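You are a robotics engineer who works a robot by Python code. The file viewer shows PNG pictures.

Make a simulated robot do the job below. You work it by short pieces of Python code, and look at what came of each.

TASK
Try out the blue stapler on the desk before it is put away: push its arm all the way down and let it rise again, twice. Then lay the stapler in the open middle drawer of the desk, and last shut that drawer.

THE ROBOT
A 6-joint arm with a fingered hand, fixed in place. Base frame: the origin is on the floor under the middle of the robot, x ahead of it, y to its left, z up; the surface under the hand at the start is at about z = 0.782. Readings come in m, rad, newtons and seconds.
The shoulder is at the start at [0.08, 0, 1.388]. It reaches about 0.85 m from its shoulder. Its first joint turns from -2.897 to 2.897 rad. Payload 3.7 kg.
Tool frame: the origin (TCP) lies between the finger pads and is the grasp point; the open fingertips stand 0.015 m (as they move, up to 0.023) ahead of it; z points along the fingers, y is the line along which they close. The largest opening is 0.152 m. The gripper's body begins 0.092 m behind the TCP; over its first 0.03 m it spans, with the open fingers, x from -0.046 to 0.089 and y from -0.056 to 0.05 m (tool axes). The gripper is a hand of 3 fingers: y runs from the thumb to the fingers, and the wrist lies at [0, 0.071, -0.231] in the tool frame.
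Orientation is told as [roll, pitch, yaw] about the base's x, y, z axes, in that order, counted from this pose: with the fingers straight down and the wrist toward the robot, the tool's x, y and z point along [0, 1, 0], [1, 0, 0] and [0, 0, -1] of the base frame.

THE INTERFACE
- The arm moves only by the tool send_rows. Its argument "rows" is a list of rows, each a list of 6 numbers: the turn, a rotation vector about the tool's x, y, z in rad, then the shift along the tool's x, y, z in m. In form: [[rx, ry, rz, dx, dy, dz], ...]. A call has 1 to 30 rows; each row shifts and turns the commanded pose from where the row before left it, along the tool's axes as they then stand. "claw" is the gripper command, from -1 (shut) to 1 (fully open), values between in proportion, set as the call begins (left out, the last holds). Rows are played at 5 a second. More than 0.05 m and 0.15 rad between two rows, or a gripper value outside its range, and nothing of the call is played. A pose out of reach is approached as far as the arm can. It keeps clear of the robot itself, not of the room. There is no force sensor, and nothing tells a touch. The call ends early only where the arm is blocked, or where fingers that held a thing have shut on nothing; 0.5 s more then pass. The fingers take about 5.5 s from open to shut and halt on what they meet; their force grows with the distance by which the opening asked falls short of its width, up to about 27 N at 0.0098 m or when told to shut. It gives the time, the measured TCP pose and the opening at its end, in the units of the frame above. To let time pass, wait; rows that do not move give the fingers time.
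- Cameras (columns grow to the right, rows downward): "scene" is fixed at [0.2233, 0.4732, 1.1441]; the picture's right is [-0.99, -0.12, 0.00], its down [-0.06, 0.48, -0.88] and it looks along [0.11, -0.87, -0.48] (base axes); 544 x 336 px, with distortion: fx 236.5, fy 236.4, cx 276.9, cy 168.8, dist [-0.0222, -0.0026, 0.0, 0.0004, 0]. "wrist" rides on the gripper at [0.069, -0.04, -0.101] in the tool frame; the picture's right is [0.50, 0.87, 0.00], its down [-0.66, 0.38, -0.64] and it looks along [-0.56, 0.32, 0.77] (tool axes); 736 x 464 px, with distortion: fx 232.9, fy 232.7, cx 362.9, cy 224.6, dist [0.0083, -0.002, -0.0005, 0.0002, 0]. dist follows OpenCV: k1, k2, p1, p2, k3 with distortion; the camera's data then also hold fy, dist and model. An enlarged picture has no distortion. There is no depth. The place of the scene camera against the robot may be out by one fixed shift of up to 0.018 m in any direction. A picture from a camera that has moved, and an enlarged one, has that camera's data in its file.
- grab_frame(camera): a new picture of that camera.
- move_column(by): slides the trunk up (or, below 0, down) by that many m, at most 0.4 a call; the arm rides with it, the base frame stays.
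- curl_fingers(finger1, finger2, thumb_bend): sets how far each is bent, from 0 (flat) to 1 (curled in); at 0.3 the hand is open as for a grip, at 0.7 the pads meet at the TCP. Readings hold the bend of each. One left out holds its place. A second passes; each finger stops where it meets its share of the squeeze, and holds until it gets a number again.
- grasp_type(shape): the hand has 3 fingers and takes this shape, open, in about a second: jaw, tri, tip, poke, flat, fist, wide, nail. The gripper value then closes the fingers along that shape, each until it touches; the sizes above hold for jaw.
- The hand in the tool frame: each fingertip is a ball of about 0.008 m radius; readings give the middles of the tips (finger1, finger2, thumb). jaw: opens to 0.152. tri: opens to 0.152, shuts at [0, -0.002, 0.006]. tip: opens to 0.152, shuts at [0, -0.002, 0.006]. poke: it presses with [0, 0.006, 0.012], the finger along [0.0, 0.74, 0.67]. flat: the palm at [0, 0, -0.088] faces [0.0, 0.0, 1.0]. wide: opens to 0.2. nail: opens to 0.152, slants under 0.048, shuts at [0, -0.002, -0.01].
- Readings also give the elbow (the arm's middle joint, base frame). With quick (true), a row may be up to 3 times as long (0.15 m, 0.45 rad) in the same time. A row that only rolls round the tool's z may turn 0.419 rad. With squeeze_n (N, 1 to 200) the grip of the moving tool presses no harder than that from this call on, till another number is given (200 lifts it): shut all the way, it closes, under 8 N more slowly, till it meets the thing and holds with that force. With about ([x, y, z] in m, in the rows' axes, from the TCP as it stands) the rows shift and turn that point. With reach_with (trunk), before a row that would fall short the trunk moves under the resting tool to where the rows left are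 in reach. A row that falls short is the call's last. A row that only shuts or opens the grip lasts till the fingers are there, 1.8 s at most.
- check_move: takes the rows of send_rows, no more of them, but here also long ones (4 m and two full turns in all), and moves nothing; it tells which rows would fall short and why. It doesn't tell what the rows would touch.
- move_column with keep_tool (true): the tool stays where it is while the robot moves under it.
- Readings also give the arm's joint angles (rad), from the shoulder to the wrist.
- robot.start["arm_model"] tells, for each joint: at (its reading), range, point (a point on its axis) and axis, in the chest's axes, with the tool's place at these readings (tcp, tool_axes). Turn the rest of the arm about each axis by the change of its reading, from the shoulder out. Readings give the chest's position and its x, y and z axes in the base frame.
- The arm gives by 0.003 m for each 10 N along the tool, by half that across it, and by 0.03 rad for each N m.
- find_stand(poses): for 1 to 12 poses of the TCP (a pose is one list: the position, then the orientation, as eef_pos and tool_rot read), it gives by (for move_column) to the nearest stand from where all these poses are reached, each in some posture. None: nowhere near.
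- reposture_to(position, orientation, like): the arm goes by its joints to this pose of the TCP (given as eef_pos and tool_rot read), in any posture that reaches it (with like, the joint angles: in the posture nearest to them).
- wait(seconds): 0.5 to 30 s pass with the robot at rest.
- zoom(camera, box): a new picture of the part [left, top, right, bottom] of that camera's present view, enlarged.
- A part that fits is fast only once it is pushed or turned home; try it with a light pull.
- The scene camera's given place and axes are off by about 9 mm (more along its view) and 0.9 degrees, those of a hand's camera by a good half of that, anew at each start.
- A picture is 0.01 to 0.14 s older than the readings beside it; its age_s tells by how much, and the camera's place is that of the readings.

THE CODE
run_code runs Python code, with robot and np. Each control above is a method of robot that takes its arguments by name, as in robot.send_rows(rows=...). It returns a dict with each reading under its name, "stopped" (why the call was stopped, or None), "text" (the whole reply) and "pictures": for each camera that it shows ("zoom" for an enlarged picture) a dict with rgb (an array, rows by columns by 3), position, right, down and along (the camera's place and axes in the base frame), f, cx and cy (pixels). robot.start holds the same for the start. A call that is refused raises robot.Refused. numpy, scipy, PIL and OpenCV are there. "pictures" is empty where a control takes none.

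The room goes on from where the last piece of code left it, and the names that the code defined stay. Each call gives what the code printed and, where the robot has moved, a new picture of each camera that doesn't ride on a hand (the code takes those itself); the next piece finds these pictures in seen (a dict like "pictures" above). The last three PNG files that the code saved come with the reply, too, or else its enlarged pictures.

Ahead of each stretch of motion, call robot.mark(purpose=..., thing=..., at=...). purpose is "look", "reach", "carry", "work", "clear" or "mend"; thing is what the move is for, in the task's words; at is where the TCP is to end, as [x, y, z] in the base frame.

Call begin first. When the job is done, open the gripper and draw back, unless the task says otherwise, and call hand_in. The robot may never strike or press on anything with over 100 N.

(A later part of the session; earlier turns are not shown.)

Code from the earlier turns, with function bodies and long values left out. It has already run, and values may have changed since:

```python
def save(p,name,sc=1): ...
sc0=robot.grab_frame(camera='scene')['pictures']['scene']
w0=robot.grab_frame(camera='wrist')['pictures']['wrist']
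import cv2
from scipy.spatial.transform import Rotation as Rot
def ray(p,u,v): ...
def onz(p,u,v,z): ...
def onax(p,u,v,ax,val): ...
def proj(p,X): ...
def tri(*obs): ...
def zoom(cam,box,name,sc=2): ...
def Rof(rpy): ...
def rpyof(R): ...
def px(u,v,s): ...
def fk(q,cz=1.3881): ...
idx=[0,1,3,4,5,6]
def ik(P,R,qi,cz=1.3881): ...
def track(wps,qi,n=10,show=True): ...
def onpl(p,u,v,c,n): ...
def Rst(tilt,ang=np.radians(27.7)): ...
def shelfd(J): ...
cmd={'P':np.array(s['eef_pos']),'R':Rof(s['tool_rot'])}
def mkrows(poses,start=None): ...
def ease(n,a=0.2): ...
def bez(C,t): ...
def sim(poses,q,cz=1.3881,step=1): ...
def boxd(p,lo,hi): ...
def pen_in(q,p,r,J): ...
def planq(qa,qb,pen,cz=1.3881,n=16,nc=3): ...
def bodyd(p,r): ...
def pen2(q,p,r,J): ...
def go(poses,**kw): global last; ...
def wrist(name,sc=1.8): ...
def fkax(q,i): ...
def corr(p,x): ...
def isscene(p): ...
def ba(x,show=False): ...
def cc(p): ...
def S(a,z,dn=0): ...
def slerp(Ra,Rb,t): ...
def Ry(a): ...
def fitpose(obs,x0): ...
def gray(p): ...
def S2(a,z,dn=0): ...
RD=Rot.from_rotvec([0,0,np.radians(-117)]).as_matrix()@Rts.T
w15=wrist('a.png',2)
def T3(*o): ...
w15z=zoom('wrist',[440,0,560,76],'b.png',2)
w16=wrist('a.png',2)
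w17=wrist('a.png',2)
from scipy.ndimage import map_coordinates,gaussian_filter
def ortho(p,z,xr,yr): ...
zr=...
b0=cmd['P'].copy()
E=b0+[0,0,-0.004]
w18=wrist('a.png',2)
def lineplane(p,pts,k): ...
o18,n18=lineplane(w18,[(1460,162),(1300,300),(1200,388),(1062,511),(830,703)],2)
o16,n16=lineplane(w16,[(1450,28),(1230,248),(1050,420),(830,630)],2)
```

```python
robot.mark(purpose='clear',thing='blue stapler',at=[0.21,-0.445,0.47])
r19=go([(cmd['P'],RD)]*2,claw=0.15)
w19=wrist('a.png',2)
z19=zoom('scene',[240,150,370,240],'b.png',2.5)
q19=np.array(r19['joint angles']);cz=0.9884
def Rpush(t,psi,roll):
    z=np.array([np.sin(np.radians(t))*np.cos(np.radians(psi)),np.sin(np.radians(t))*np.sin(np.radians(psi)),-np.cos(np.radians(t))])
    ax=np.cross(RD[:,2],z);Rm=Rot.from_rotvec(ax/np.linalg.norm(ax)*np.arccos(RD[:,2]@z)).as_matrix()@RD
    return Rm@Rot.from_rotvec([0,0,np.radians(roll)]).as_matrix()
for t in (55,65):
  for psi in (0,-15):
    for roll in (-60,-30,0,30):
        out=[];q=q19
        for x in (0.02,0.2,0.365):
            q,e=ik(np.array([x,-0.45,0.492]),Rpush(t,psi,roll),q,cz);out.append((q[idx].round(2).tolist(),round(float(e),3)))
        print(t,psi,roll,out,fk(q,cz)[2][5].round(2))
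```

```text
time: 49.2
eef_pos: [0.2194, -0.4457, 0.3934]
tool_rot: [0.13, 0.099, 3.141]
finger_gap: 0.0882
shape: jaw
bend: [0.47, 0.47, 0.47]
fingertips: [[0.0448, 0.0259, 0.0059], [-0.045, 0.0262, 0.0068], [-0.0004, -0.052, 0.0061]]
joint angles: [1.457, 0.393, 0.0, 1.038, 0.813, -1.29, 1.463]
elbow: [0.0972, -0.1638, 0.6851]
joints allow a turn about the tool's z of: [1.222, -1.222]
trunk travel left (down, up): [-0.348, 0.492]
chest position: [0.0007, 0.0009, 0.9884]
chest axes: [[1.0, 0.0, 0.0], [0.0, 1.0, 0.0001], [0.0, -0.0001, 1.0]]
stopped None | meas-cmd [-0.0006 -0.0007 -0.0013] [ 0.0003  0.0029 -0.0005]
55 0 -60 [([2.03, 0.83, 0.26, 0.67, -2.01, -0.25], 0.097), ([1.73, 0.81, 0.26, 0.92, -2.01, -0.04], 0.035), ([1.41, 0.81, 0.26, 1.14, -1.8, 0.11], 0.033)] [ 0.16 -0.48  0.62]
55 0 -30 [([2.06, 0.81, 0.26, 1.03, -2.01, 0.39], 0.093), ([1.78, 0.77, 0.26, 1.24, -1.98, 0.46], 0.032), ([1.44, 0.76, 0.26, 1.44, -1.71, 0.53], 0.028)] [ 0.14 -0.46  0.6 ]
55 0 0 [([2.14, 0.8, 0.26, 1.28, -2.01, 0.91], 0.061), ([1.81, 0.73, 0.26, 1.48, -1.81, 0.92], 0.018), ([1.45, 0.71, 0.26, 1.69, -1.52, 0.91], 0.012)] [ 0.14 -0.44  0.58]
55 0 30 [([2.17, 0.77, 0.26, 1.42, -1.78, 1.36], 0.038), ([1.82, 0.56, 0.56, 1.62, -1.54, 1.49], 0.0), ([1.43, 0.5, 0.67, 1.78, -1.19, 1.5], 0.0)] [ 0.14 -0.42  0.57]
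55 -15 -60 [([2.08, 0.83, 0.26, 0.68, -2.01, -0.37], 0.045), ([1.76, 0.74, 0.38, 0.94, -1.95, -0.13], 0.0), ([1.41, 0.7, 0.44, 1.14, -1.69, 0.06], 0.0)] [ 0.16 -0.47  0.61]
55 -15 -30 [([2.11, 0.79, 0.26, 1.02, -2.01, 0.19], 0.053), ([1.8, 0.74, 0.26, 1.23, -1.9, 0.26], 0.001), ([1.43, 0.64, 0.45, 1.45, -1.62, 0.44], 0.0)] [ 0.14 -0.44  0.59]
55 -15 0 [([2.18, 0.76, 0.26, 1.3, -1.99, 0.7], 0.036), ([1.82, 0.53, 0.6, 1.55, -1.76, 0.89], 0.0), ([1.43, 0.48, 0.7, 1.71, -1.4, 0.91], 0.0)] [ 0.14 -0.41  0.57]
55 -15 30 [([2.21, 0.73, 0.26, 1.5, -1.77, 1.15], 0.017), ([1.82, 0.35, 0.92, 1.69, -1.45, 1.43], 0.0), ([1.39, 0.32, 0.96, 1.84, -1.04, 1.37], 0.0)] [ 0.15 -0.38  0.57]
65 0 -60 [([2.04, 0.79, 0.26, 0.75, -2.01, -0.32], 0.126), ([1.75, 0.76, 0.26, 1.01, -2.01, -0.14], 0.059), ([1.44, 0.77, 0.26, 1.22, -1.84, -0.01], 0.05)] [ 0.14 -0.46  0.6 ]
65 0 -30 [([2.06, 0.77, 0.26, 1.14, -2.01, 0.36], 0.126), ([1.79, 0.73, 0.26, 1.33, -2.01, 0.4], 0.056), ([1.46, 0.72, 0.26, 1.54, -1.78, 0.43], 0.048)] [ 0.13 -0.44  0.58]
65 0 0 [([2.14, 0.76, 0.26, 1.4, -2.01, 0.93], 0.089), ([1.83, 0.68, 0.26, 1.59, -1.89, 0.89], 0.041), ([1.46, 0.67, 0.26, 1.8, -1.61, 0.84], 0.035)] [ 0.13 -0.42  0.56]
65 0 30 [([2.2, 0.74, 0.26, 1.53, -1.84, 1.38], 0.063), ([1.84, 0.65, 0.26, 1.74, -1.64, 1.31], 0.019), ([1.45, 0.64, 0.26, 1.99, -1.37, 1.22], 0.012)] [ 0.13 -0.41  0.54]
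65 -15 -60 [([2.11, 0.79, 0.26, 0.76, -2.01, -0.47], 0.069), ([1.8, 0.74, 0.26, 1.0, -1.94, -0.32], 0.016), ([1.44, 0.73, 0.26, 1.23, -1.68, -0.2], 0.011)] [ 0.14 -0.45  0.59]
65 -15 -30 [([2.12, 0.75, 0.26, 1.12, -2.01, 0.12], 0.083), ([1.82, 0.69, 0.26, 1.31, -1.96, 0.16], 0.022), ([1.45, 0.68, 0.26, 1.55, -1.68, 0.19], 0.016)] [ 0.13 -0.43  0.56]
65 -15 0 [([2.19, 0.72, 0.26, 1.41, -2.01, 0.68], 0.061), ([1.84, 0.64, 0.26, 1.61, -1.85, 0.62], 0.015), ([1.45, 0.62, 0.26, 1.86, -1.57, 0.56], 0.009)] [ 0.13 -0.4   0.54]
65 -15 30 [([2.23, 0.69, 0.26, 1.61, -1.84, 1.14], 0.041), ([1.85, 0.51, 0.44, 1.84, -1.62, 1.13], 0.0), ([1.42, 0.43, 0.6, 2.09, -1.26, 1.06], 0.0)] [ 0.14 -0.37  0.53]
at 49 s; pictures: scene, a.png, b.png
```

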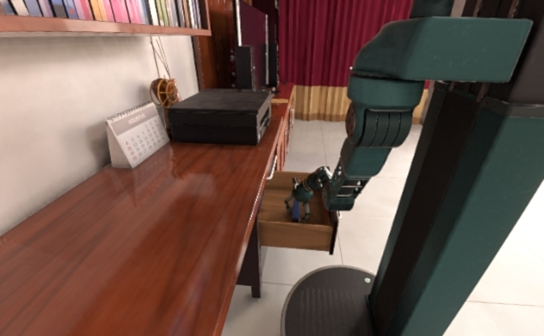

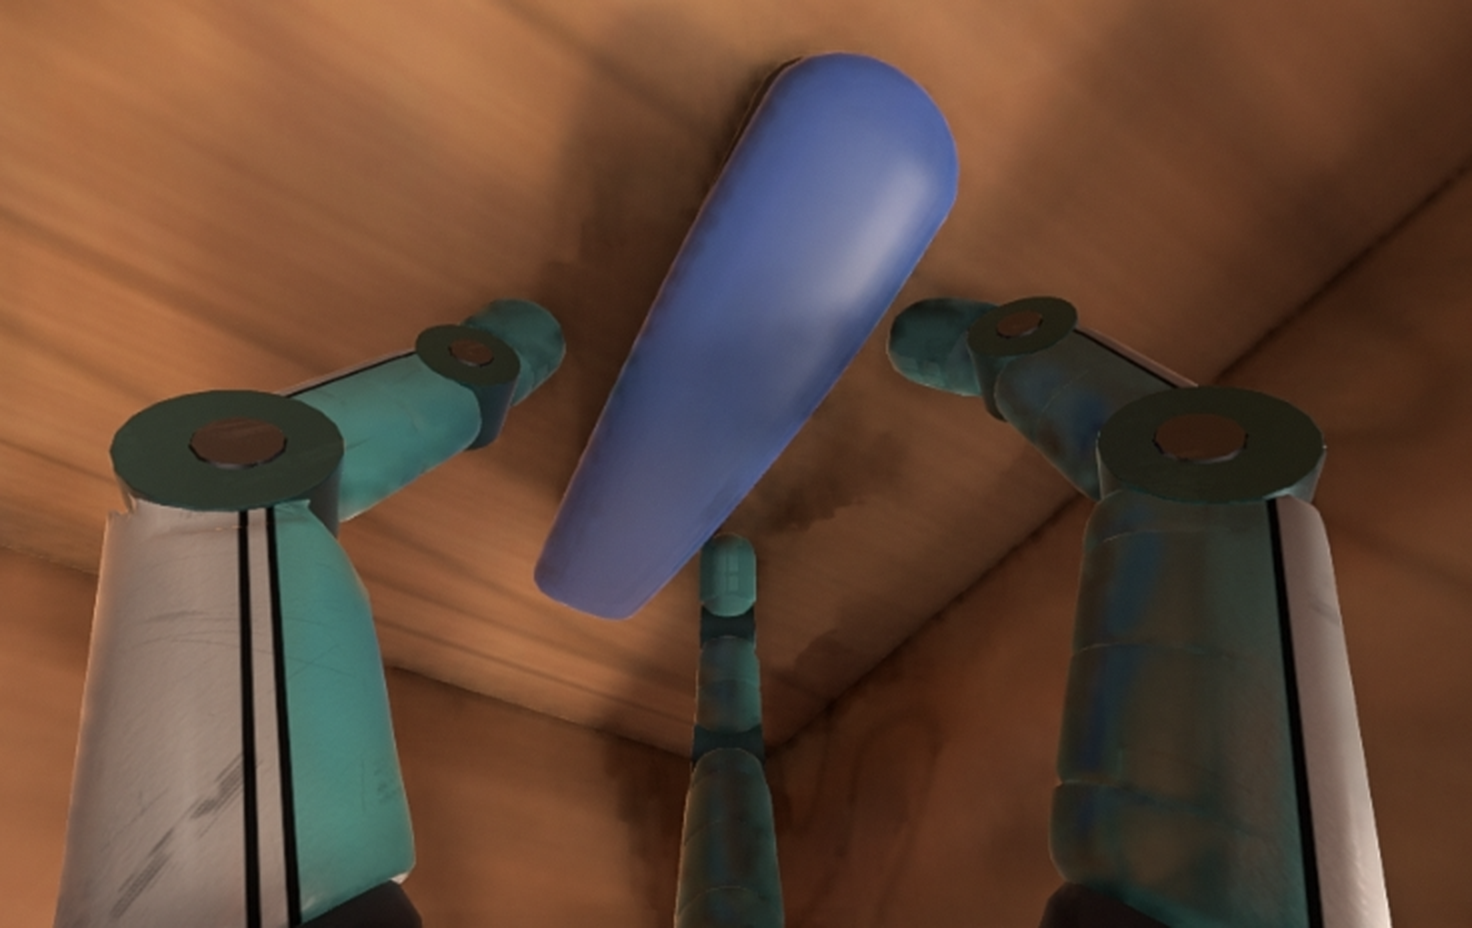

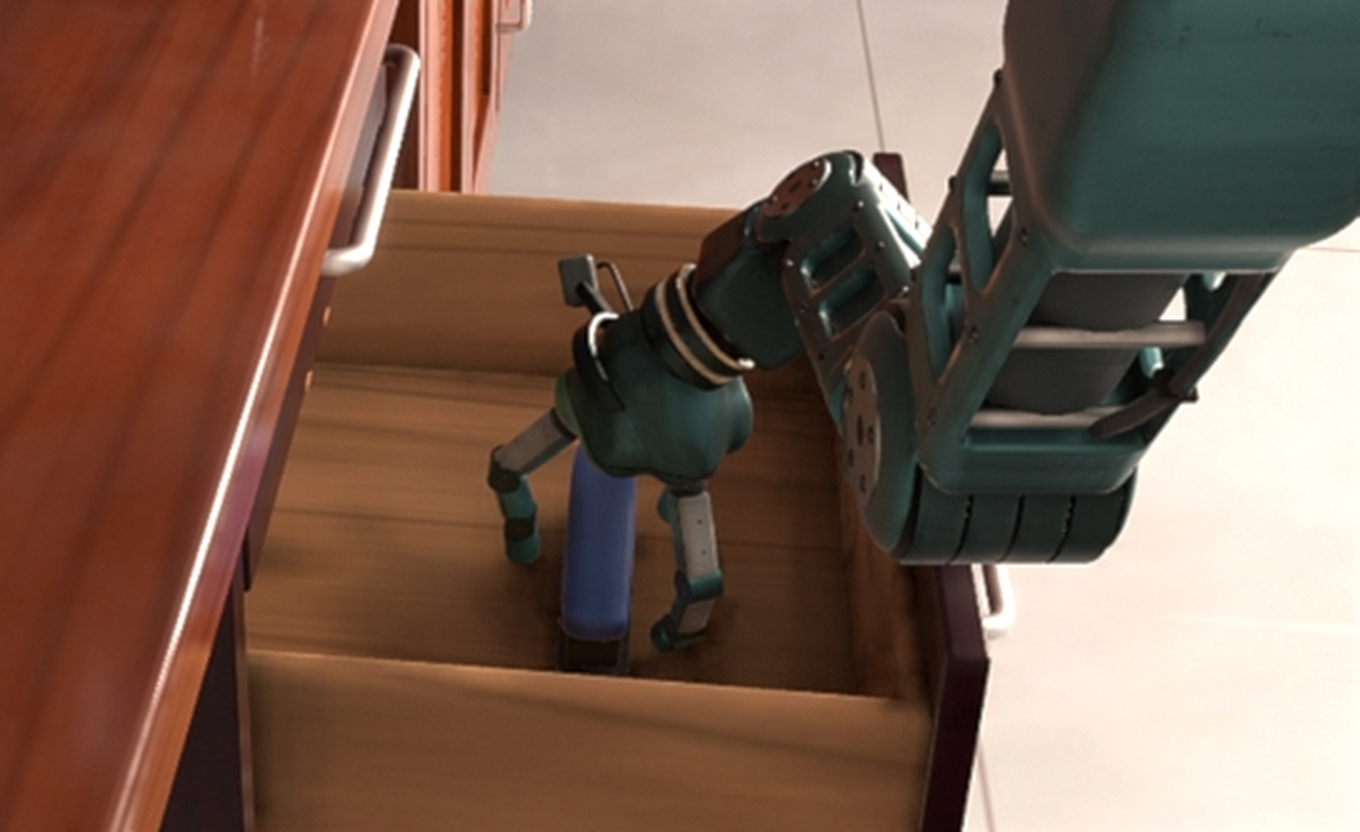

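```python
print('column',[onz(cc(w15),*px(u,v,2),0.06) for u,v in [(782,488),(835,512),(765,505)]],onz(cc(sc0),*px(918,745,2.5),0.06))
def rad(a,r,z): return [r*np.cos(np.radians(a)),r*np.sin(np.radians(a)),z]
hp={};
for nm,a in (('f1',30),('f2',150),('th',270)):
    hp[nm+'t']=(rad(a,.008,.006),.008);hp[nm+'d']=(rad(a,.024,-.009),.011);hp[nm+'m']=(rad(a,.041,-.038),.013);hp[nm+'b']=(rad(a,.035,-.095),.018)
hp['cam']=([0.078,-0.045,-0.113],0.02)
HP=np.array([v[0] for v in hp.values()]);HR=np.array([v[1] for v in hp.values()])
for t,psi,roll,y in [(55,-15,35,-.40),(50,-20,25,-.43),(50,-25,20,-.44),(55,-25,20,-.44),(55,-30,15,-.45),(55,-30,30,-.45),(60,-30,20,-.45),(45,-15,25,-.43)]:
    Rm_=Rpush(t,psi,roll);q=q19;print(t,psi,roll,y)
    for x in (0.03,0.36):
        q,e=ik(np.array([x,y,0.492]),Rm_,q,cz);J=fk(q,cz)[2];print('   ',q[idx].round(2),round(e,3),J[3].round(2),J[5].round(2))
    X=HP@Rm_.T;print('   ',{k:(round(float(x[0]+r),3),round(float(x[2]),3)) for k,x,r in zip(hp,X,HR) if x[0]+r>-0.01 or k=='cam'},'low',(X[:,2]-HR).min().round(3))
```

```text
column [array([-0.1551, -0.0149,  0.06  ]), array([-0.3011, -0.0198,  0.06  ]), array([-0.1474,  0.0464,  0.06  ])] [-0.1241 -0.2458  0.06  ]
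55 -15 35 -0.4
    [ 2.26  0.47  0.71  1.54 -1.81  1.43] 0.0 [-0.04 -0.14  0.7 ] [-0.18 -0.32  0.57]
    [ 1.37  0.13  1.25  1.8  -0.94  1.53] 0.0 [ 0.1  -0.08  0.65] [ 0.15 -0.32  0.57]
    {'f1t': (0.008, -0.008), 'f2t': (0.014, -0.005), 'f2d': (0.007, 0.001), 'tht': (0.016, 0.003), 'thd': (0.015, 0.024), 'thm': (0.001, 0.054), 'cam': (-0.081, 0.081)} low -0.02
50 -20 25 -0.43
    [ 2.2   0.53  0.68  1.48 -1.8   1.24] 0.0 [-0.04 -0.16  0.71] [-0.18 -0.35  0.59]
    [ 1.37  0.21  1.2   1.67 -0.99  1.42] 0.0 [ 0.1  -0.1   0.66] [ 0.15 -0.35  0.59]
    {'f1t': (0.007, -0.007), 'f2t': (0.013, -0.007), 'f2d': (0.005, -0.003), 'tht': (0.017, 0.002), 'thd': (0.019, 0.024), 'thm': (0.01, 0.056), 'cam': (-0.064, 0.104)} low -0.015
50 -25 20 -0.44
    [ 2.19  0.53  0.67  1.47 -1.81  1.11] 0.0 [-0.04 -0.17  0.71] [-0.17 -0.35  0.59]
    [ 1.36  0.22  1.19  1.67 -1.01  1.29] 0.0 [ 0.1  -0.11  0.66] [ 0.16 -0.35  0.59]
    {'f1t': (0.007, -0.006), 'f2t': (0.012, -0.008), 'f2d': (0.005, -0.005), 'tht': (0.017, 0.002), 'thd': (0.02, 0.024), 'thm': (0.012, 0.056), 'cam': (-0.058, 0.114)} low -0.016
55 -25 20 -0.44
    [ 2.21  0.69  0.26  1.47 -1.85  0.85] 0.0 [-0.07 -0.2   0.75] [-0.18 -0.35  0.57]
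    [ 1.38  0.23  1.09  1.81 -1.06  1.14] 0.0 [ 0.1  -0.11  0.66] [ 0.15 -0.35  0.57]
    {'f1t': (0.008, -0.006), 'f1d': (-0.01, -0.003), 'f2t': (0.013, -0.007), 'f2d': (0.005, -0.007), 'tht': (0.017, 0.003), 'thd': (0.018, 0.025), 'thm': (0.008, 0.055), 'cam': (-0.066, 0.109)} low -0.018
55 -30 15 -0.45
    [ 2.2   0.65  0.35  1.47 -1.85  0.76] 0.0 [-0.06 -0.19  0.74] [-0.18 -0.35  0.57]
    [ 1.37  0.24  1.09  1.79 -1.06  1.02] 0.0 [ 0.1  -0.11  0.67] [ 0.15 -0.35  0.57]
    {'f1t': (0.007, -0.005), 'f1d': (-0.01, 0.001), 'f2t': (0.012, -0.008), 'f2d': (0.004, -0.009), 'tht': (0.017, 0.003), 'thd': (0.019, 0.024), 'thm': (0.011, 0.054), 'cam': (-0.059, 0.118)} low -0.02
55 -30 30 -0.45
    [ 2.21  0.5   0.64  1.6  -1.73  1.13] 0.0 [-0.04 -0.16  0.71] [-0.17 -0.34  0.57]
    [ 1.34  0.19  1.15  1.88 -0.88  1.17] 0.0 [ 0.1  -0.1   0.66] [ 0.16 -0.34  0.57]
    {'f1t': (0.007, -0.007), 'f2t': (0.014, -0.007), 'f2d': (0.009, -0.005), 'f2m': (-0.007, 0.004), 'tht': (0.016, 0.003), 'thd': (0.017, 0.025), 'thm': (0.007, 0.055), 'cam': (-0.075, 0.103)} low -0.016
60 -30 20 -0.45
    [ 2.22  0.66  0.26  1.55 -1.85  0.75] 0.008 [-0.06 -0.19  0.74] [-0.18 -0.34  0.55]
    [ 1.37  0.24  0.99  1.96 -1.08  0.91] 0.0 [ 0.1  -0.11  0.67] [ 0.15 -0.35  0.55]
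    {'f1t': (0.008, -0.005), 'f2t': (0.013, -0.008), 'f2d': (0.006, -0.009), 'tht': (0.017, 0.004), 'thd': (0.017, 0.025), 'thm': (0.006, 0.054), 'cam': (-0.073, 0.108)} low -0.02
45 -15 25 -0.43
    [ 2.18  0.53  0.76  1.41 -1.79  1.36] 0.0 [-0.04 -0.17  0.71] [-0.17 -0.37  0.61]
    [ 1.36  0.24  1.23  1.52 -1.01  1.61] 0.0 [ 0.1  -0.11  0.67] [ 0.16 -0.37  0.61]
    {'f1t': (0.007, -0.008), 'f2t': (0.012, -0.006), 'f2d': (0.004, 0.0), 'tht': (0.017, 0.001), 'thd': (0.02, 0.023), 'thm': (0.013, 0.056), 'cam': (-0.056, 0.104)} low -0.016
at 49 s; pictures: none, as the robot has not moved
```

```python
RP=Rpush(55,-20,35);yp=-0.42;zp=0.489
b0=cmd['P'].copy();U=np.array([0.214,-0.443,0.475])
up=[(bez([b0,b0+[-0.001,0,0.05],U],t),RD) for t in ease(6,0.3)]
A0=np.array([0.038,yp,zp])
over=[(bez([U,[0.195,-0.44,0.60],[0.06,-0.425,0.64],[0.0,yp,0.545],[0.015,yp,0.495],A0],t),slerp(RD,RP,bez([[0],[0.05],[0.6],[1]],t)[0])) for t in ease(18,0.25)]
# equal spacing along the curve
ts=np.linspace(0,1,400);Cc=[U,[0.195,-0.44,0.60],[0.06,-0.425,0.64],[0.0,yp,0.545],[0.015,yp,0.495],A0]
pp=np.array([bez(Cc,t) for t in ts]);sl_=np.r_[0,np.cumsum(np.linalg.norm(np.diff(pp,axis=0),axis=1)+0.0004)];sl_/=sl_[-1]
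over=[(bez(Cc,np.interp(t,sl_,ts)),slerp(RD,RP,bez([[0],[0.1],[0.55],[1]],t)[0])) for t in ease(18,0.25)]
def handpts(r):
    H=[];Rr=[]
    for a in (30,150,270):
        H+=[rad(a,r,.006),rad(a,.024+(r-.008)*.85,-.012),rad(a,.041+(r-.008)*.55,-.042),rad(a,.035,-.095)];Rr+=[.01,.011,.013,.018]
    return np.array(H+[[0.078,-0.045,-0.113],[0,0.01,-0.14],[0,0.045,-0.2],[0,0.071,-0.231]]),np.array(Rr+[.02,.045,.04,.045])
def clear(p,r,rr):
    H,Rr=handpts(rr);W=p+H@r.T
    return [round(float(min(boxd(w,lo,hi)-x for w,x in zip(W,Rr))),3) for lo,hi in (([.069,-.68,.34],[.097,-.23,.527]),([.033,-.56,.44],[.07,-.35,.456]),([.325,-.73,.53],[.9,.8,.781]))]
q=sim(up+over,q19,cz,step=2)
for i,(p,r) in enumerate(over): print(p.round(3),clear(p,r,max(0.008,0.052-0.0026*i)))
rows=mkrows(up+over);print(np.linalg.norm(np.array(rows)[:,:3],axis=1).max(),np.linalg.norm(np.array(rows)[:,3:],axis=1).max())
print(robot.check_move(rows=mkrows(up+over+[(np.array([0.37,yp,zp]),RP)]))['text'])
```

```text
0 [ 0.22  -0.445  0.403] [  7.   6. 180.] [ 1.46  0.39  1.08  0.81 -1.32  1.49] e 0.0 elb [ 0.1  -0.16  0.69] wr [ 0.126 -0.415  0.623] shelf 0.666
2 [ 0.218 -0.445  0.44 ] [  7.   6. 180.] [ 1.46  0.36  1.26  0.79 -1.43  1.6 ] e 0.0 elb [ 0.1  -0.15  0.68] wr [ 0.124 -0.415  0.66 ] shelf 0.665
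4 [ 0.215 -0.443  0.47 ] [  7.   6. 180.] [ 1.47  0.36  1.38  0.78 -1.52  1.68] e 0.0 elb [ 0.1  -0.15  0.68] wr [ 0.121 -0.413  0.69 ] shelf 0.646
6 [ 0.213 -0.443  0.481] [  7.   6. 180.] [ 1.48  0.35  1.42  0.79 -1.55  1.7 ] e 0.0 elb [ 0.09 -0.15  0.68] wr [ 0.119 -0.413  0.7  ] shelf 0.64
8 [ 0.205 -0.442  0.508] [  7.   8. 179.] [ 1.51  0.36  1.52  0.82 -1.62  1.76] e 0.0 elb [ 0.09 -0.15  0.68] wr [ 0.105 -0.411  0.725] shelf 0.63
10 [ 0.18  -0.439  0.548] [  7.  12. 177.] [ 1.61  0.36  1.64  0.91 -1.73  1.84] e 0.0 elb [ 0.07 -0.15  0.68] wr [ 0.066 -0.405  0.758] shelf 0.629
12 [ 0.14  -0.434  0.576] [  6.  18. 174.] [ 1.75  0.37  1.69  1.06 -1.81  1.89] e 0.0 elb [ 0.05 -0.15  0.68] wr [ 0.007 -0.396  0.773] shelf 0.657
14 [ 0.095 -0.429  0.583] [  4.  25. 169.] [ 1.92  0.37  1.64  1.2  -1.84  1.87] e 0.0 elb [ 0.03 -0.15  0.68] wr [-0.06  -0.384  0.763] shelf 0.71
16 [ 0.054 -0.425  0.568] [  1.  33. 164.] [ 2.07  0.38  1.47  1.32 -1.84  1.77] e 0.0 elb [ 0.   -0.14  0.69] wr [-0.121 -0.37   0.724] shelf 0.738
18 [ 0.028 -0.422  0.536] [ -4.  41. 156.] [ 2.18  0.41  1.2   1.42 -1.82  1.62] e 0.0 elb [-0.02 -0.14  0.69] wr [-0.165 -0.354  0.664] shelf 0.75
20 [ 0.025 -0.42   0.503] [-11.  48. 147.] [ 2.23  0.45  0.88  1.5  -1.78  1.45] e 0.0 elb [-0.03 -0.14  0.7 ] wr [-0.18  -0.338  0.6  ] shelf 0.757
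22 [ 0.035 -0.42   0.49 ] [-16.  52. 140.] [ 2.23  0.47  0.71  1.56 -1.75  1.36] e 0.0 elb [-0.03 -0.15  0.7 ] wr [-0.174 -0.329  0.569] shelf 0.758
23 [ 0.038 -0.42   0.489] [-18.  53. 138.] [ 2.23  0.47  0.69  1.58 -1.75  1.36] e 0.0 elb [-0.03 -0.15  0.7 ] wr [-0.171 -0.327  0.565] shelf 0.758
[ 0.213 -0.443  0.481] [0.065, 0.104, 0.039]
[ 0.211 -0.442  0.492] [0.063, 0.106, 0.043]
[ 0.205 -0.442  0.508] [0.061, 0.109, 0.051]
[ 0.195 -0.441  0.528] [0.057, 0.111, 0.063]
[ 0.18  -0.439  0.548] [0.05, 0.112, 0.082]
[ 0.161 -0.437  0.564] [0.043, 0.112, 0.105]
[ 0.14  -0.434  0.576] [0.037, 0.111, 0.13]
[ 0.118 -0.432  0.582] [0.033, 0.109, 0.157]
[ 0.095 -0.429  0.583] [0.032, 0.105, 0.185]
[ 0.073 -0.427  0.578] [0.028, 0.099, 0.211]
[ 0.054 -0.425  0.568] [0.023, 0.09, 0.235]
[ 0.038 -0.423  0.554] [0.023, 0.076, 0.255]
[ 0.028 -0.422  0.536] [0.02, 0.06, 0.269]
[ 0.023 -0.421  0.518] [0.021, 0.043, 0.277]
[ 0.025 -0.42   0.503] [0.021, 0.028, 0.278]
[ 0.03  -0.42   0.494] [0.018, 0.018, 0.276]
[ 0.035 -0.42   0.49 ] [0.014, 0.015, 0.273]
[ 0.038 -0.42   0.489] [0.013, 0.015, 0.271]
0.09281042282056094 0.025217196117180363
would fall short: row 21, 22, 23, 24 (row 21: the arm would meet the robot's body; short by 0.016 m and 0.087 rad; another posture of the arm reaches the last pose; with reach_with the robot looks for a place from which the rows are in reach)
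fingertips at the last pose, as now bent (base frame): [[0.343, -0.45, 0.457], [0.384, -0.371, 0.473], [0.398, -0.442, 0.527]]
at 49 s; pictures: scene
```

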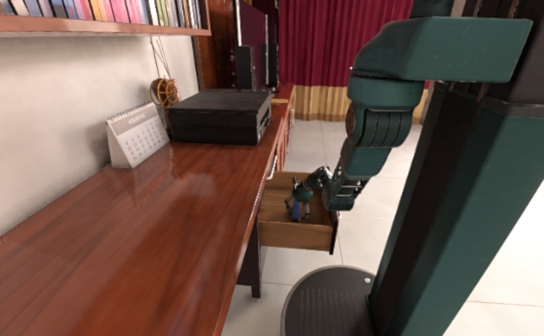

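```python
print(T3((w15,782,488,2),(sc0,918,745,2.5)))
def mkover(RP,yp,zp,n=18):
    Cc=[U,[0.195,-0.445,0.60],[0.06,yp,0.64],[0.0,yp,0.545],[0.015,yp,0.495],[0.036,yp,zp]]
    pp=np.array([bez(Cc,t) for t in ts]);sl_=np.r_[0,np.cumsum(np.linalg.norm(np.diff(pp,axis=0),axis=1)+0.0004)];sl_/=sl_[-1]
    return [(bez(Cc,np.interp(t,sl_,ts)),slerp(RD,RP,bez([[0],[0.1],[0.55],[1]],t)[0])) for t in ease(n,0.25)]
for t,psi,roll,y in [(45,-15,25,-.455),(45,-20,30,-.465),(48,-20,35,-.465),(50,-20,40,-.465),(42,-15,25,-.455),(40,-10,25,-.455)]:
    RP=Rpush(t,psi,roll);ov=mkover(RP,y,0.487)
    q,e=ik(ov[-1][0],RP,np.array([2.1,.5,0,.7,1.4,-1.7,1.3]),cz);J=fk(q,cz)[2]
    print(t,psi,roll,y,q[idx].round(2),round(e,4),J[3].round(2),J[5].round(2));print('   ',robot.check_move(rows=mkrows(up+ov+[(np.array([0.37,y,0.487]),RP)]))['text'].split('\n')[0])
```

```text
(array([-0.0648, -0.1193,  0.2487]), [0.0031, 0.0031])
45 -15 25 -0.455 [ 2.13  0.67  0.46  1.4  -1.72  1.21] 0.0 [-0.05 -0.2   0.74] [-0.17 -0.39  0.6 ]
    every row is in reach
45 -20 30 -0.465 [ 2.13  0.59  0.63  1.44 -1.65  1.31] 0.0 [-0.04 -0.18  0.72] [-0.16 -0.38  0.6 ]
    every row is in reach
48 -20 35 -0.465 [ 2.15  0.6   0.57  1.5  -1.62  1.33] 0.0 [-0.04 -0.19  0.73] [-0.16 -0.38  0.59]
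    every row is in reach
50 -20 40 -0.465 [ 2.15  0.59  0.56  1.54 -1.59  1.38] 0.0 [-0.04 -0.18  0.72] [-0.16 -0.37  0.58]
    every row is in reach
42 -15 25 -0.455 [ 2.12  0.6   0.64  1.37 -1.71  1.32] 0.0 [-0.04 -0.19  0.73] [-0.16 -0.39  0.61]
    every row is in reach
40 -10 25 -0.455 [ 2.11  0.65  0.59  1.32 -1.71  1.35] 0.0 [-0.04 -0.2   0.74] [-0.16 -0.4   0.62]
    every row is in reach
at 49 s; pictures: scene
```

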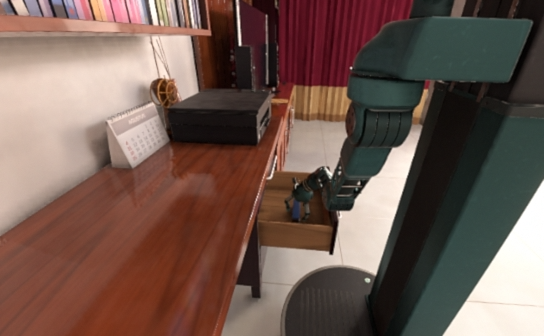

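```python
yp=-0.468;zp=0.487
RP=Rpush(43,-15,35);RP2=Rpush(54,-15,35)
over=mkover(RP,yp,zp)
qo=sim(over,q19,cz,step=4)
cl=np.array([clear(p,r,max(0.008,0.052-0.0026*i)) for i,(p,r) in enumerate(over)]);print(cl.min(0))
for Rm_ in (RP,RP2):
    X=HP@Rm_.T;print({k:(round(float(x[0]+r),3),round(float(x[2]),3)) for k,x,r in zip(hp,X,HR) if x[0]+r>-0.01 or k=='cam'})
ck=robot.check_move(rows=mkrows(up+over+[(np.array([0.37,yp,zp]),RP2)]))['text'];print(ck)
assert 'every row' in ck and cl.min()>0.008
robot.mark(purpose='clear',thing='blue stapler',at=U.tolist())
r20=go(up)
w20=wrist('a.png',1.5)
robot.mark(purpose='reach',thing='middle drawer',at=over[-1][0].tolist())
r21=go(over,claw=-1,squeeze_n=200)
w21=wrist('b.png',2)
z21=zoom('scene',[240,150,390,245],'c.png',2.5)
```

```text
0 [ 0.213 -0.443  0.481] [  7.   6. 180.] [ 1.48  0.36  1.42  0.78 -1.55  1.7 ] e 0.0 elb [ 0.09 -0.15  0.68] wr [ 0.119 -0.413  0.701] shelf 0.64
4 [ 0.18  -0.448  0.548] [  6.  10. 177.] [ 1.59  0.39  1.6   0.89 -1.73  1.85] e 0.0 elb [ 0.08 -0.16  0.69] wr [ 0.071 -0.416  0.761] shelf 0.625
8 [ 0.095 -0.459  0.583] [  2.  20. 168.] [ 1.86  0.47  1.52  1.1  -1.82  1.87] e 0.0 elb [ 0.03 -0.18  0.7 ] wr [-0.046 -0.421  0.775] shelf 0.697
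12 [ 0.027 -0.467  0.536] [ -6.  32. 155.] [ 2.07  0.55  1.07  1.26 -1.73  1.66] e 0.0 elb [-0.02 -0.18  0.72] wr [-0.147 -0.412  0.694] shelf 0.738
16 [ 0.033 -0.468  0.488] [-15.  40. 142.] [ 2.12  0.61  0.64  1.4  -1.6   1.45] e 0.0 elb [-0.04 -0.19  0.73] wr [-0.159 -0.395  0.614] shelf 0.744
17 [ 0.036 -0.468  0.487] [-16.  40. 141.] [ 2.11  0.61  0.63  1.41 -1.6   1.45] e 0.0 elb [-0.04 -0.19  0.73] wr [-0.158 -0.393  0.61 ] shelf 0.743
[0.014 0.013 0.038]
{'f1t': (0.006, -0.008), 'f2t': (0.013, -0.006), 'f2d': (0.008, 0.003), 'f2m': (-0.008, 0.022), 'tht': (0.017, 0.001), 'thd': (0.019, 0.022), 'thm': (0.012, 0.054), 'cam': (-0.064, 0.095)}
{'f1t': (0.008, -0.008), 'f2t': (0.014, -0.005), 'f2d': (0.007, 0.001), 'tht': (0.016, 0.003), 'thd': (0.015, 0.024), 'thm': (0.002, 0.054), 'cam': (-0.08, 0.082)}
every row is in reach
fingertips at the last pose, as now bent (base frame): [[0.344, -0.497, 0.452], [0.382, -0.418, 0.474], [0.399, -0.491, 0.524]]
time: 50.8
eef_pos: [0.2143, -0.4418, 0.4761]
tool_rot: [0.13, 0.099, 3.138]
finger_gap: 0.0881
shape: jaw
bend: [0.47, 0.47, 0.47]
fingertips: [[0.0448, 0.0259, 0.0059], [-0.045, 0.0262, 0.0068], [-0.0004, -0.052, 0.0061]]
joint angles: [1.468, 0.347, 0.0, 1.421, 0.777, -1.536, 1.7]
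elbow: [0.0953, -0.1478, 0.6806]
joints allow a turn about the tool's z of: [1.047, -0.873]
trunk travel left (down, up): [-0.348, 0.492]
chest position: [0.0007, 0.0008, 0.9884]
chest axes: [[1.0, 0.0, 0.0], [0.0, 1.0, 0.0002], [0.0, -0.0002, 1.0]]
stopped None | meas-cmd [0.0003 0.0012 0.0011] [ 0.0003  0.0029 -0.0035]
time: 54.8
eef_pos: [0.0362, -0.4665, 0.4874]
tool_rot: [-0.277, 0.706, 2.457]
finger_gap: 0.0001
shape: jaw
bend: [0.7, 0.69, 0.7]
fingertips: [[0.0076, 0.0049, 0.0056], [-0.0067, 0.0042, 0.0077], [0.0, -0.0062, 0.0069]]
joint angles: [2.117, 0.585, 0.0, 0.674, 1.412, -1.597, 1.463]
elbow: [-0.0337, -0.1873, 0.722]
joints allow a turn about the tool's z of: [1.222, -0.175]
trunk travel left (down, up): [-0.348, 0.492]
chest position: [0.0007, 0.0008, 0.9884]
chest axes: [[1.0, 0.0, 0.0], [0.0, 1.0, 0.0001], [0.0, -0.0001, 1.0]]
stopped None | meas-cmd [0.0002 0.0015 0.0004] [-0.0044  0.0021 -0.0046]
at 55 s; pictures: scene, a.png, b.png, c.png
```

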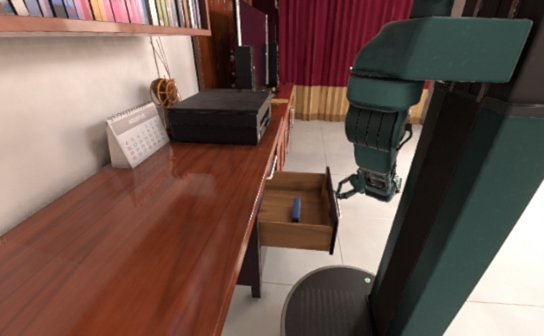

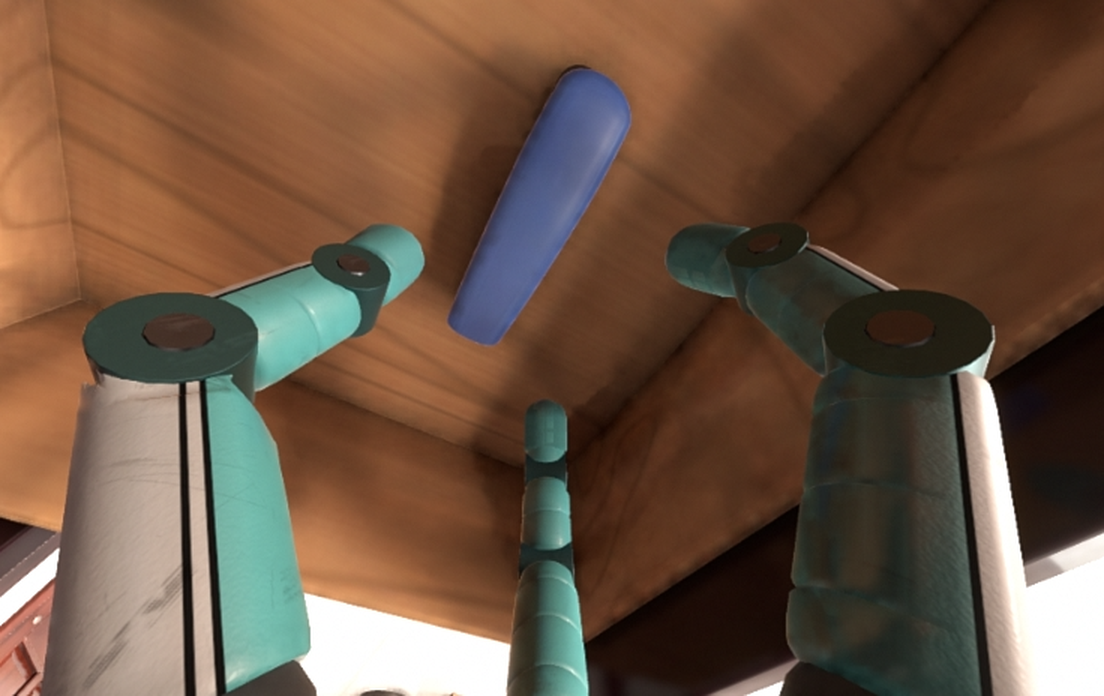

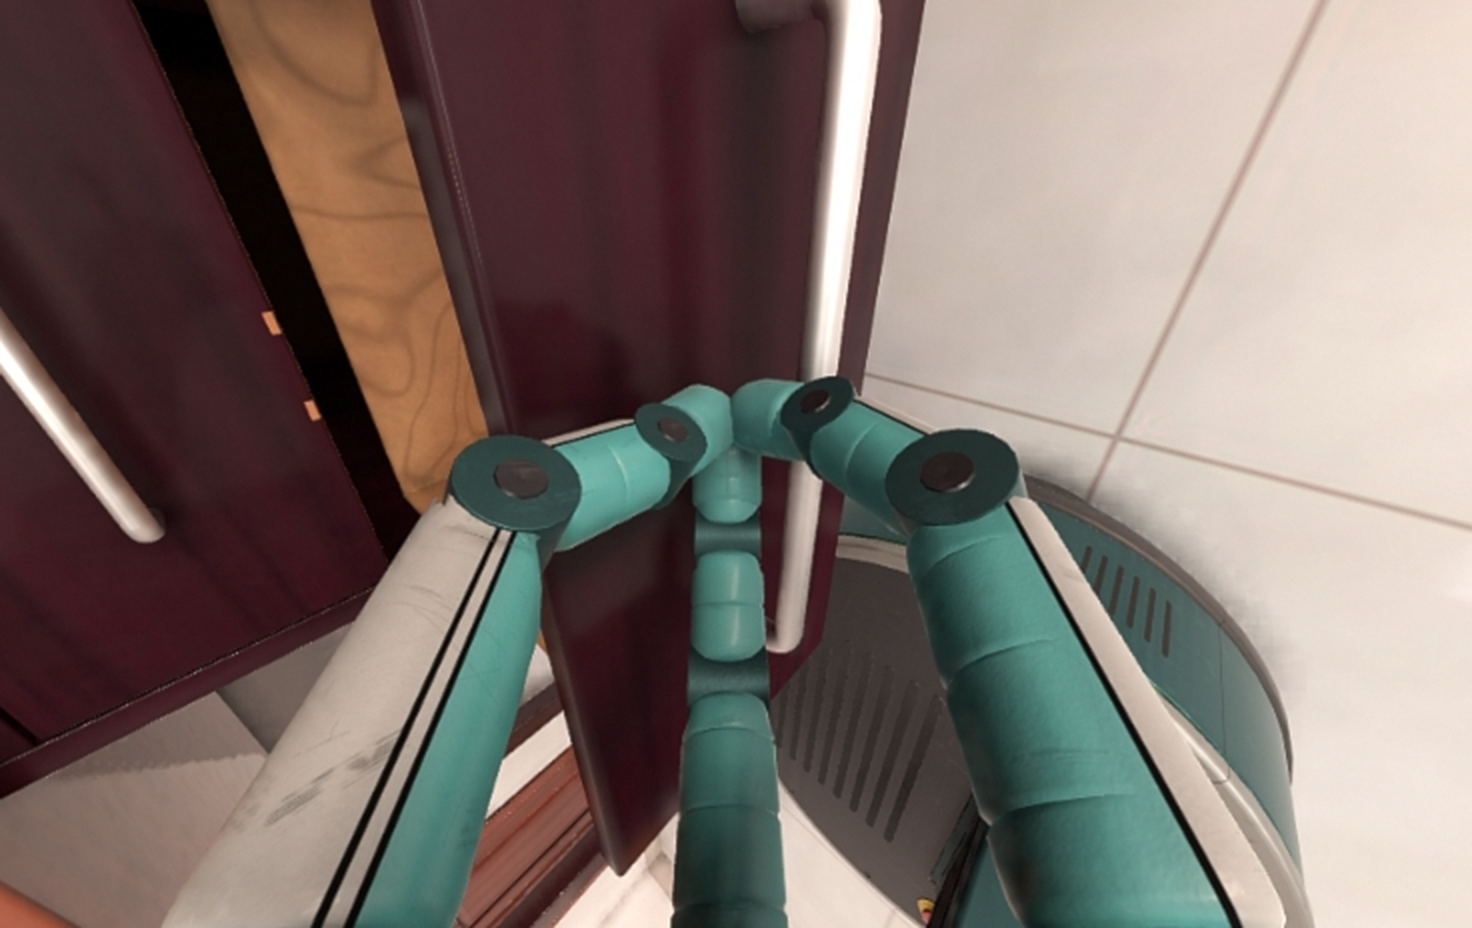

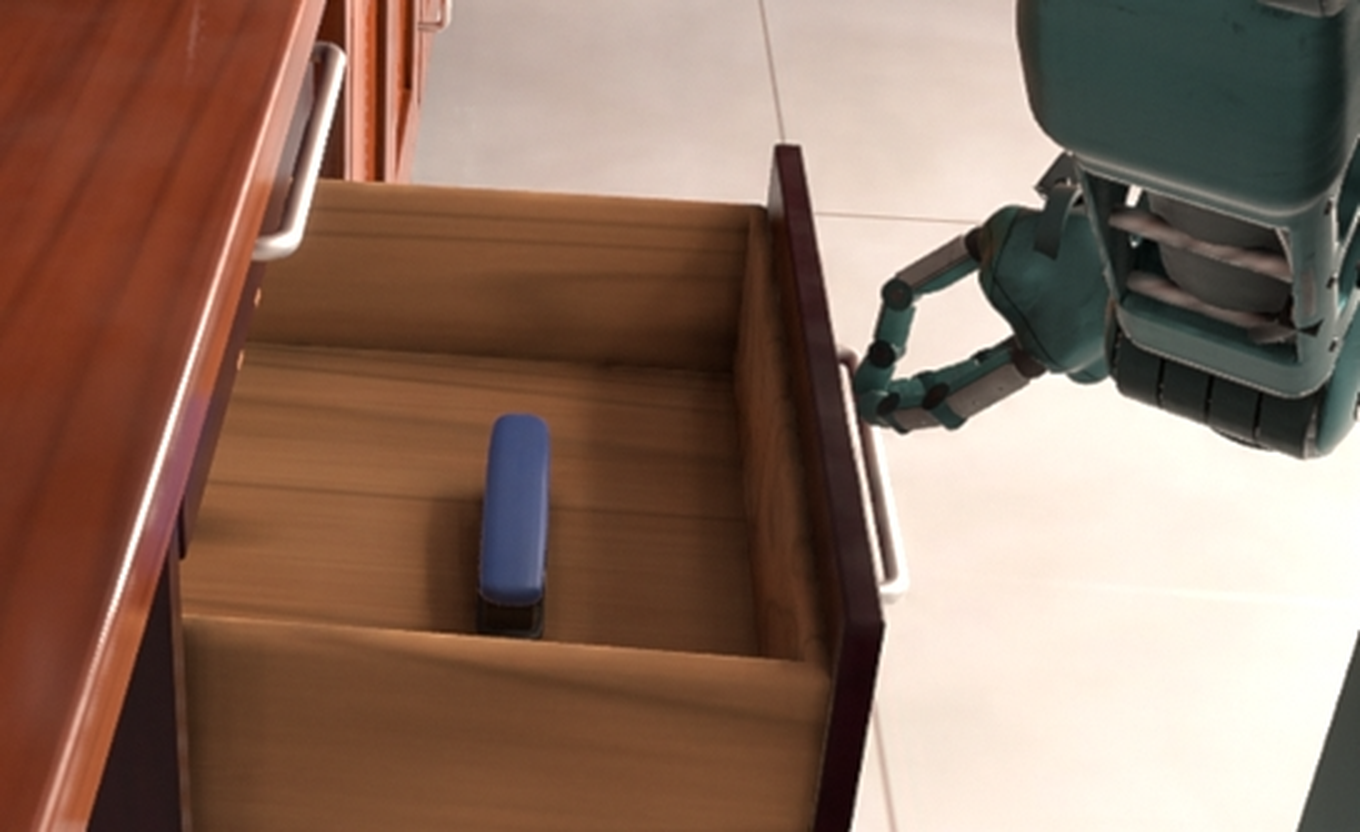

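```python
print(T3((z21,897,590,2.5),(w21,787,643,2)),T3((z21,287,248,2.5),(w21,147,530,2)),T3((z21,258,296,2.5),(w21,270,322,2)),T3((z21,884,623,2.5),(w21,622,876,2)))
b0=cmd['P'].copy();E=np.array([0.360,yp,zp])
v=np.array([5,8,8,9,12,16,19,20,20,20,20,20,20,20,20,19,17,14,11,9,7,5,3],float);tt=np.cumsum(v)/v.sum()
poses=[(b0+(E-b0)*t,slerp(RP,RP2,float(np.clip((t-0.05)/0.8,0,1)))) for t in tt]
ck=robot.check_move(rows=mkrows(poses))['text'];print(ck);assert 'every row' in ck
robot.mark(purpose='work',thing='middle drawer',at=[0.364,yp,zp])
r22=go(poses)
w22=wrist('a.png',2)
z22=zoom('scene',[225,160,335,265],'b.png',2.5)
```

```text
(array([ 0.0377, -0.3515,  0.4466]), [0.0024, 0.0024]) (array([ 0.3478, -0.352 ,  0.6282]), [0.0012, 0.0012]) (array([ 0.3775, -0.4483,  0.5374]), [0.0004, 0.0004]) (array([ 0.0686, -0.2303,  0.5276]), [0.0025, 0.0025])
every row is in reach
fingertips at the last pose, as now bent (base frame): [[0.359, -0.473, 0.477], [0.367, -0.461, 0.481], [0.368, -0.471, 0.487]]
time: 59.9
eef_pos: [0.3581, -0.4684, 0.4867]
tool_rot: [-0.396, 0.883, 2.379]
finger_gap: 0.0001
shape: jaw
bend: [0.71, 0.7, 0.7]
fingertips: [[0.0052, 0.0042, 0.0048], [-0.0063, 0.0031, 0.0056], [0.0002, -0.0056, 0.0052]]
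joint angles: [1.403, 0.368, 0.0, 0.883, 1.847, -0.993, 1.403]
elbow: [0.106, -0.1545, 0.6825]
joints allow a turn about the tool's z of: [0.698, -0.698]
trunk travel left (down, up): [-0.348, 0.492]
chest position: [0.0004, 0.001, 0.9884]
chest axes: [[1.0, 0.0, 0.0004], [0.0, 1.0, 0.0], [-0.0004, 0.0, 1.0]]
stopped None | meas-cmd [-0.0019 -0.0004 -0.0003] [-0.0003 -0.0026 -0.005 ]
at 60 s; pictures: scene, a.png, b.png
```

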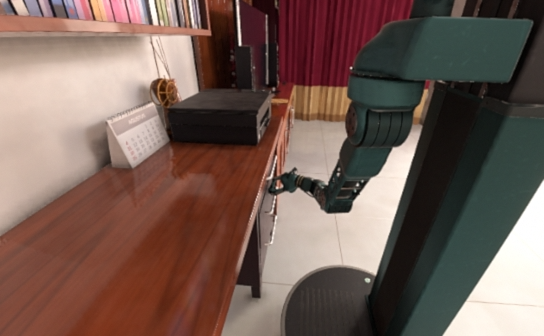

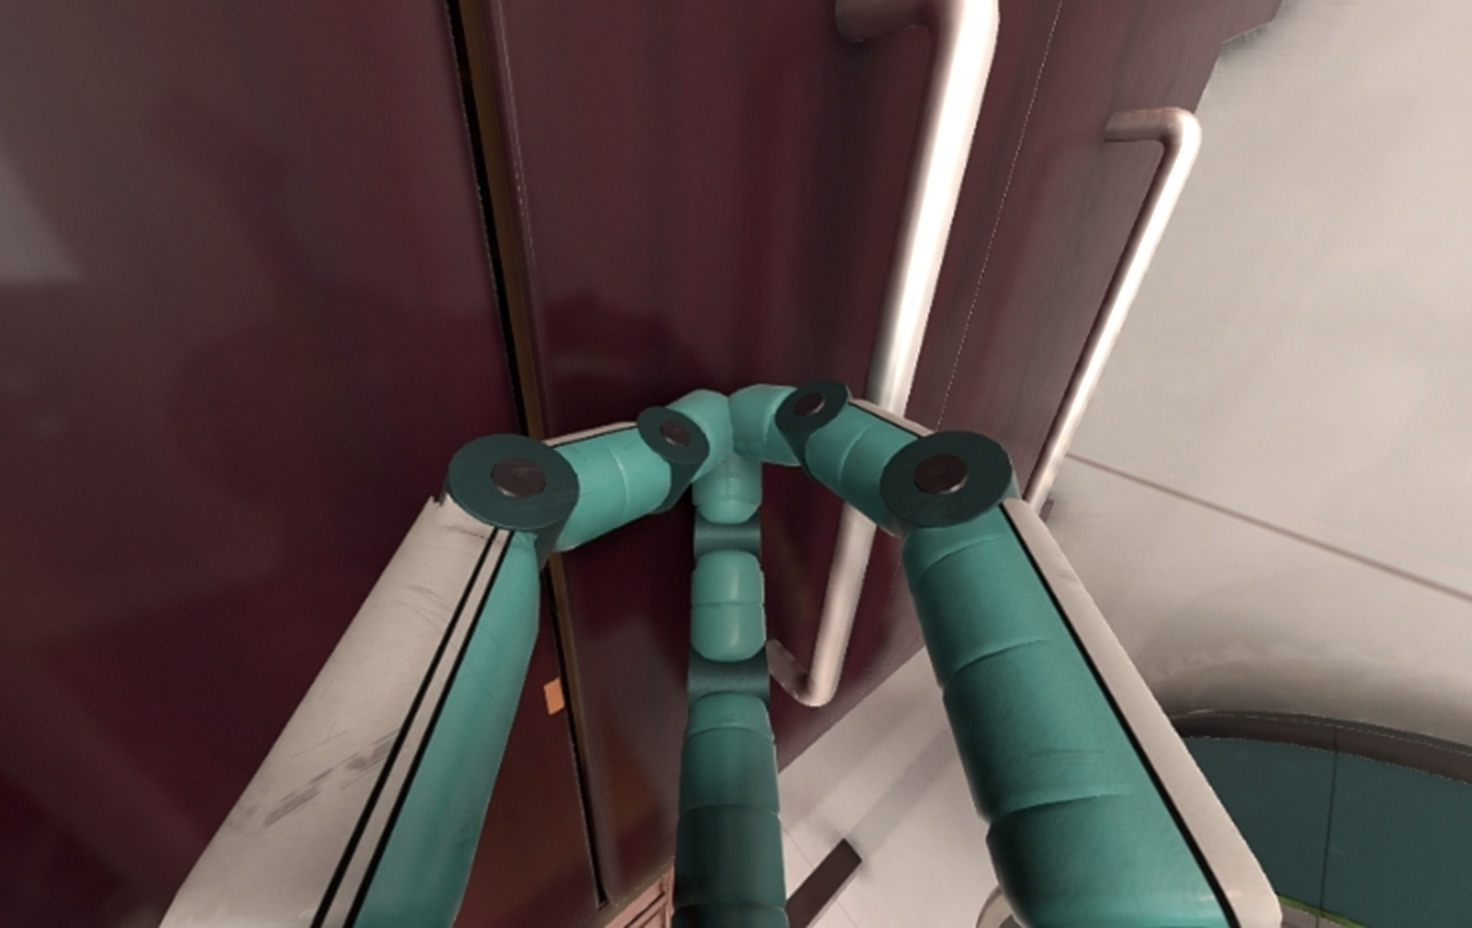

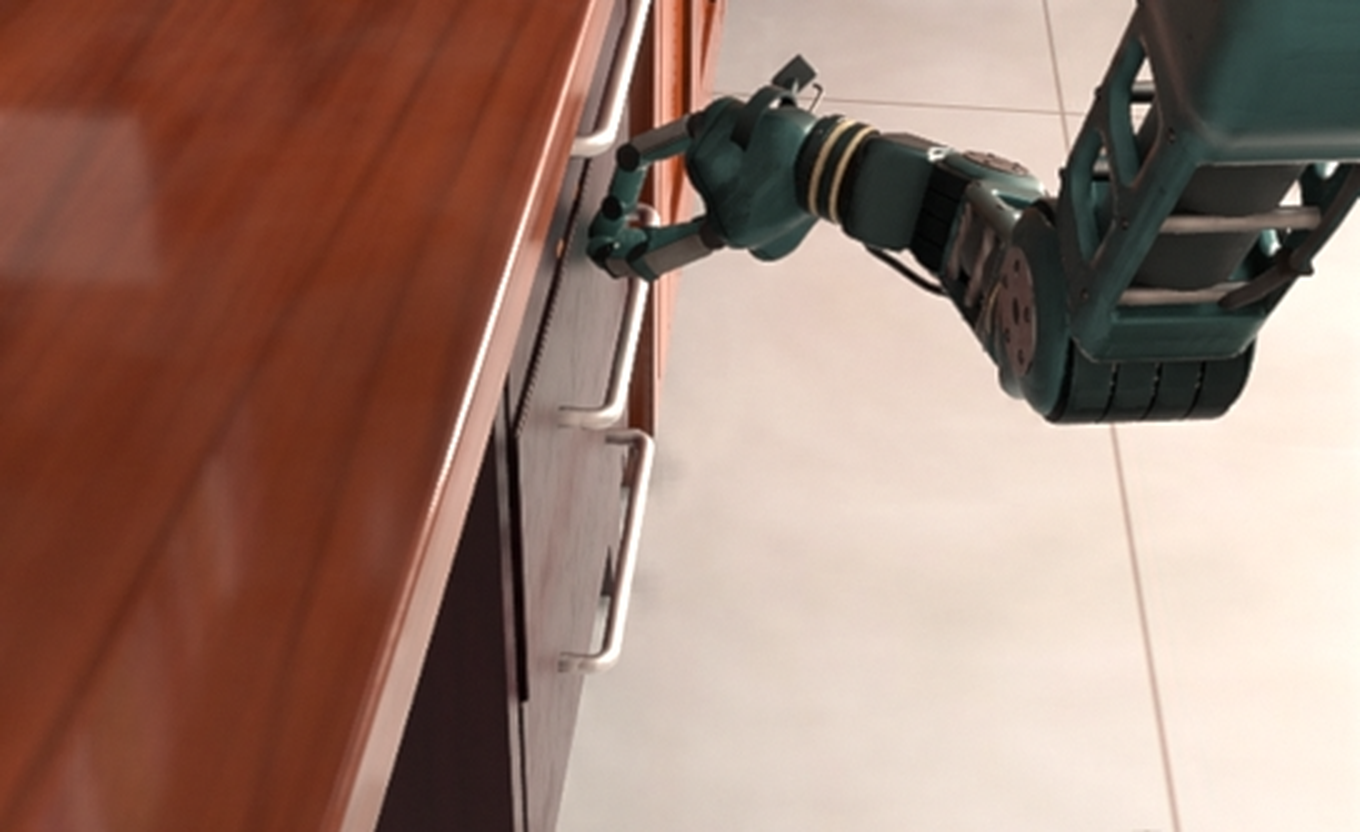

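```python
hs=[onax(cc(z22),*px(u,v,2.5),1,-0.352) for u,v in [(604,146),(609,417),(607,662)]];print(hs)
gap=(hs[0][0]+hs[2][0])/2-hs[1][0];print(gap)
zc0=zoom('scene',[240,205,300,255],'c.png',2.5)
b0=cmd['P'].copy();E=b0+[float(np.clip(gap,0.003,0.008))+0.003,0,0]
r23=go([(b0+(E-b0)*t,RP2) for t in (0.4,0.75,1)])
w23=wrist('a.png',2)
zc1=zoom('scene',[240,205,300,255],'b.png',2.5)
```

```text
[array([ 0.347 , -0.352 ,  0.6264]), array([ 0.346 , -0.352 ,  0.4461]), array([ 0.3491, -0.352 ,  0.2527])]
0.002009050094319731
time: 60.7
eef_pos: [0.3613, -0.4681, 0.4869]
tool_rot: [-0.394, 0.882, 2.377]
finger_gap: 0.0001
shape: jaw
bend: [0.71, 0.7, 0.7]
fingertips: [[0.0052, 0.0042, 0.0048], [-0.0063, 0.0031, 0.0056], [0.0002, -0.0056, 0.0052]]
joint angles: [1.391, 0.367, 0.0, 0.888, 1.85, -0.979, 1.401]
elbow: [0.1065, -0.1532, 0.6844]
joints allow a turn about the tool's z of: [0.698, -0.698]
trunk travel left (down, up): [-0.348, 0.492]
chest position: [-0.0005, -0.0002, 0.988]
chest axes: [[1.0, -0.0005, 0.0009], [0.0005, 1.0, 0.0], [-0.0009, 0.0, 1.0]]
stopped None | meas-cmd [-0.0047 -0.0001 -0.0001] [-0.0006 -0.001  -0.0086]
at 61 s; pictures: scene, c.png, a.png, b.png
```

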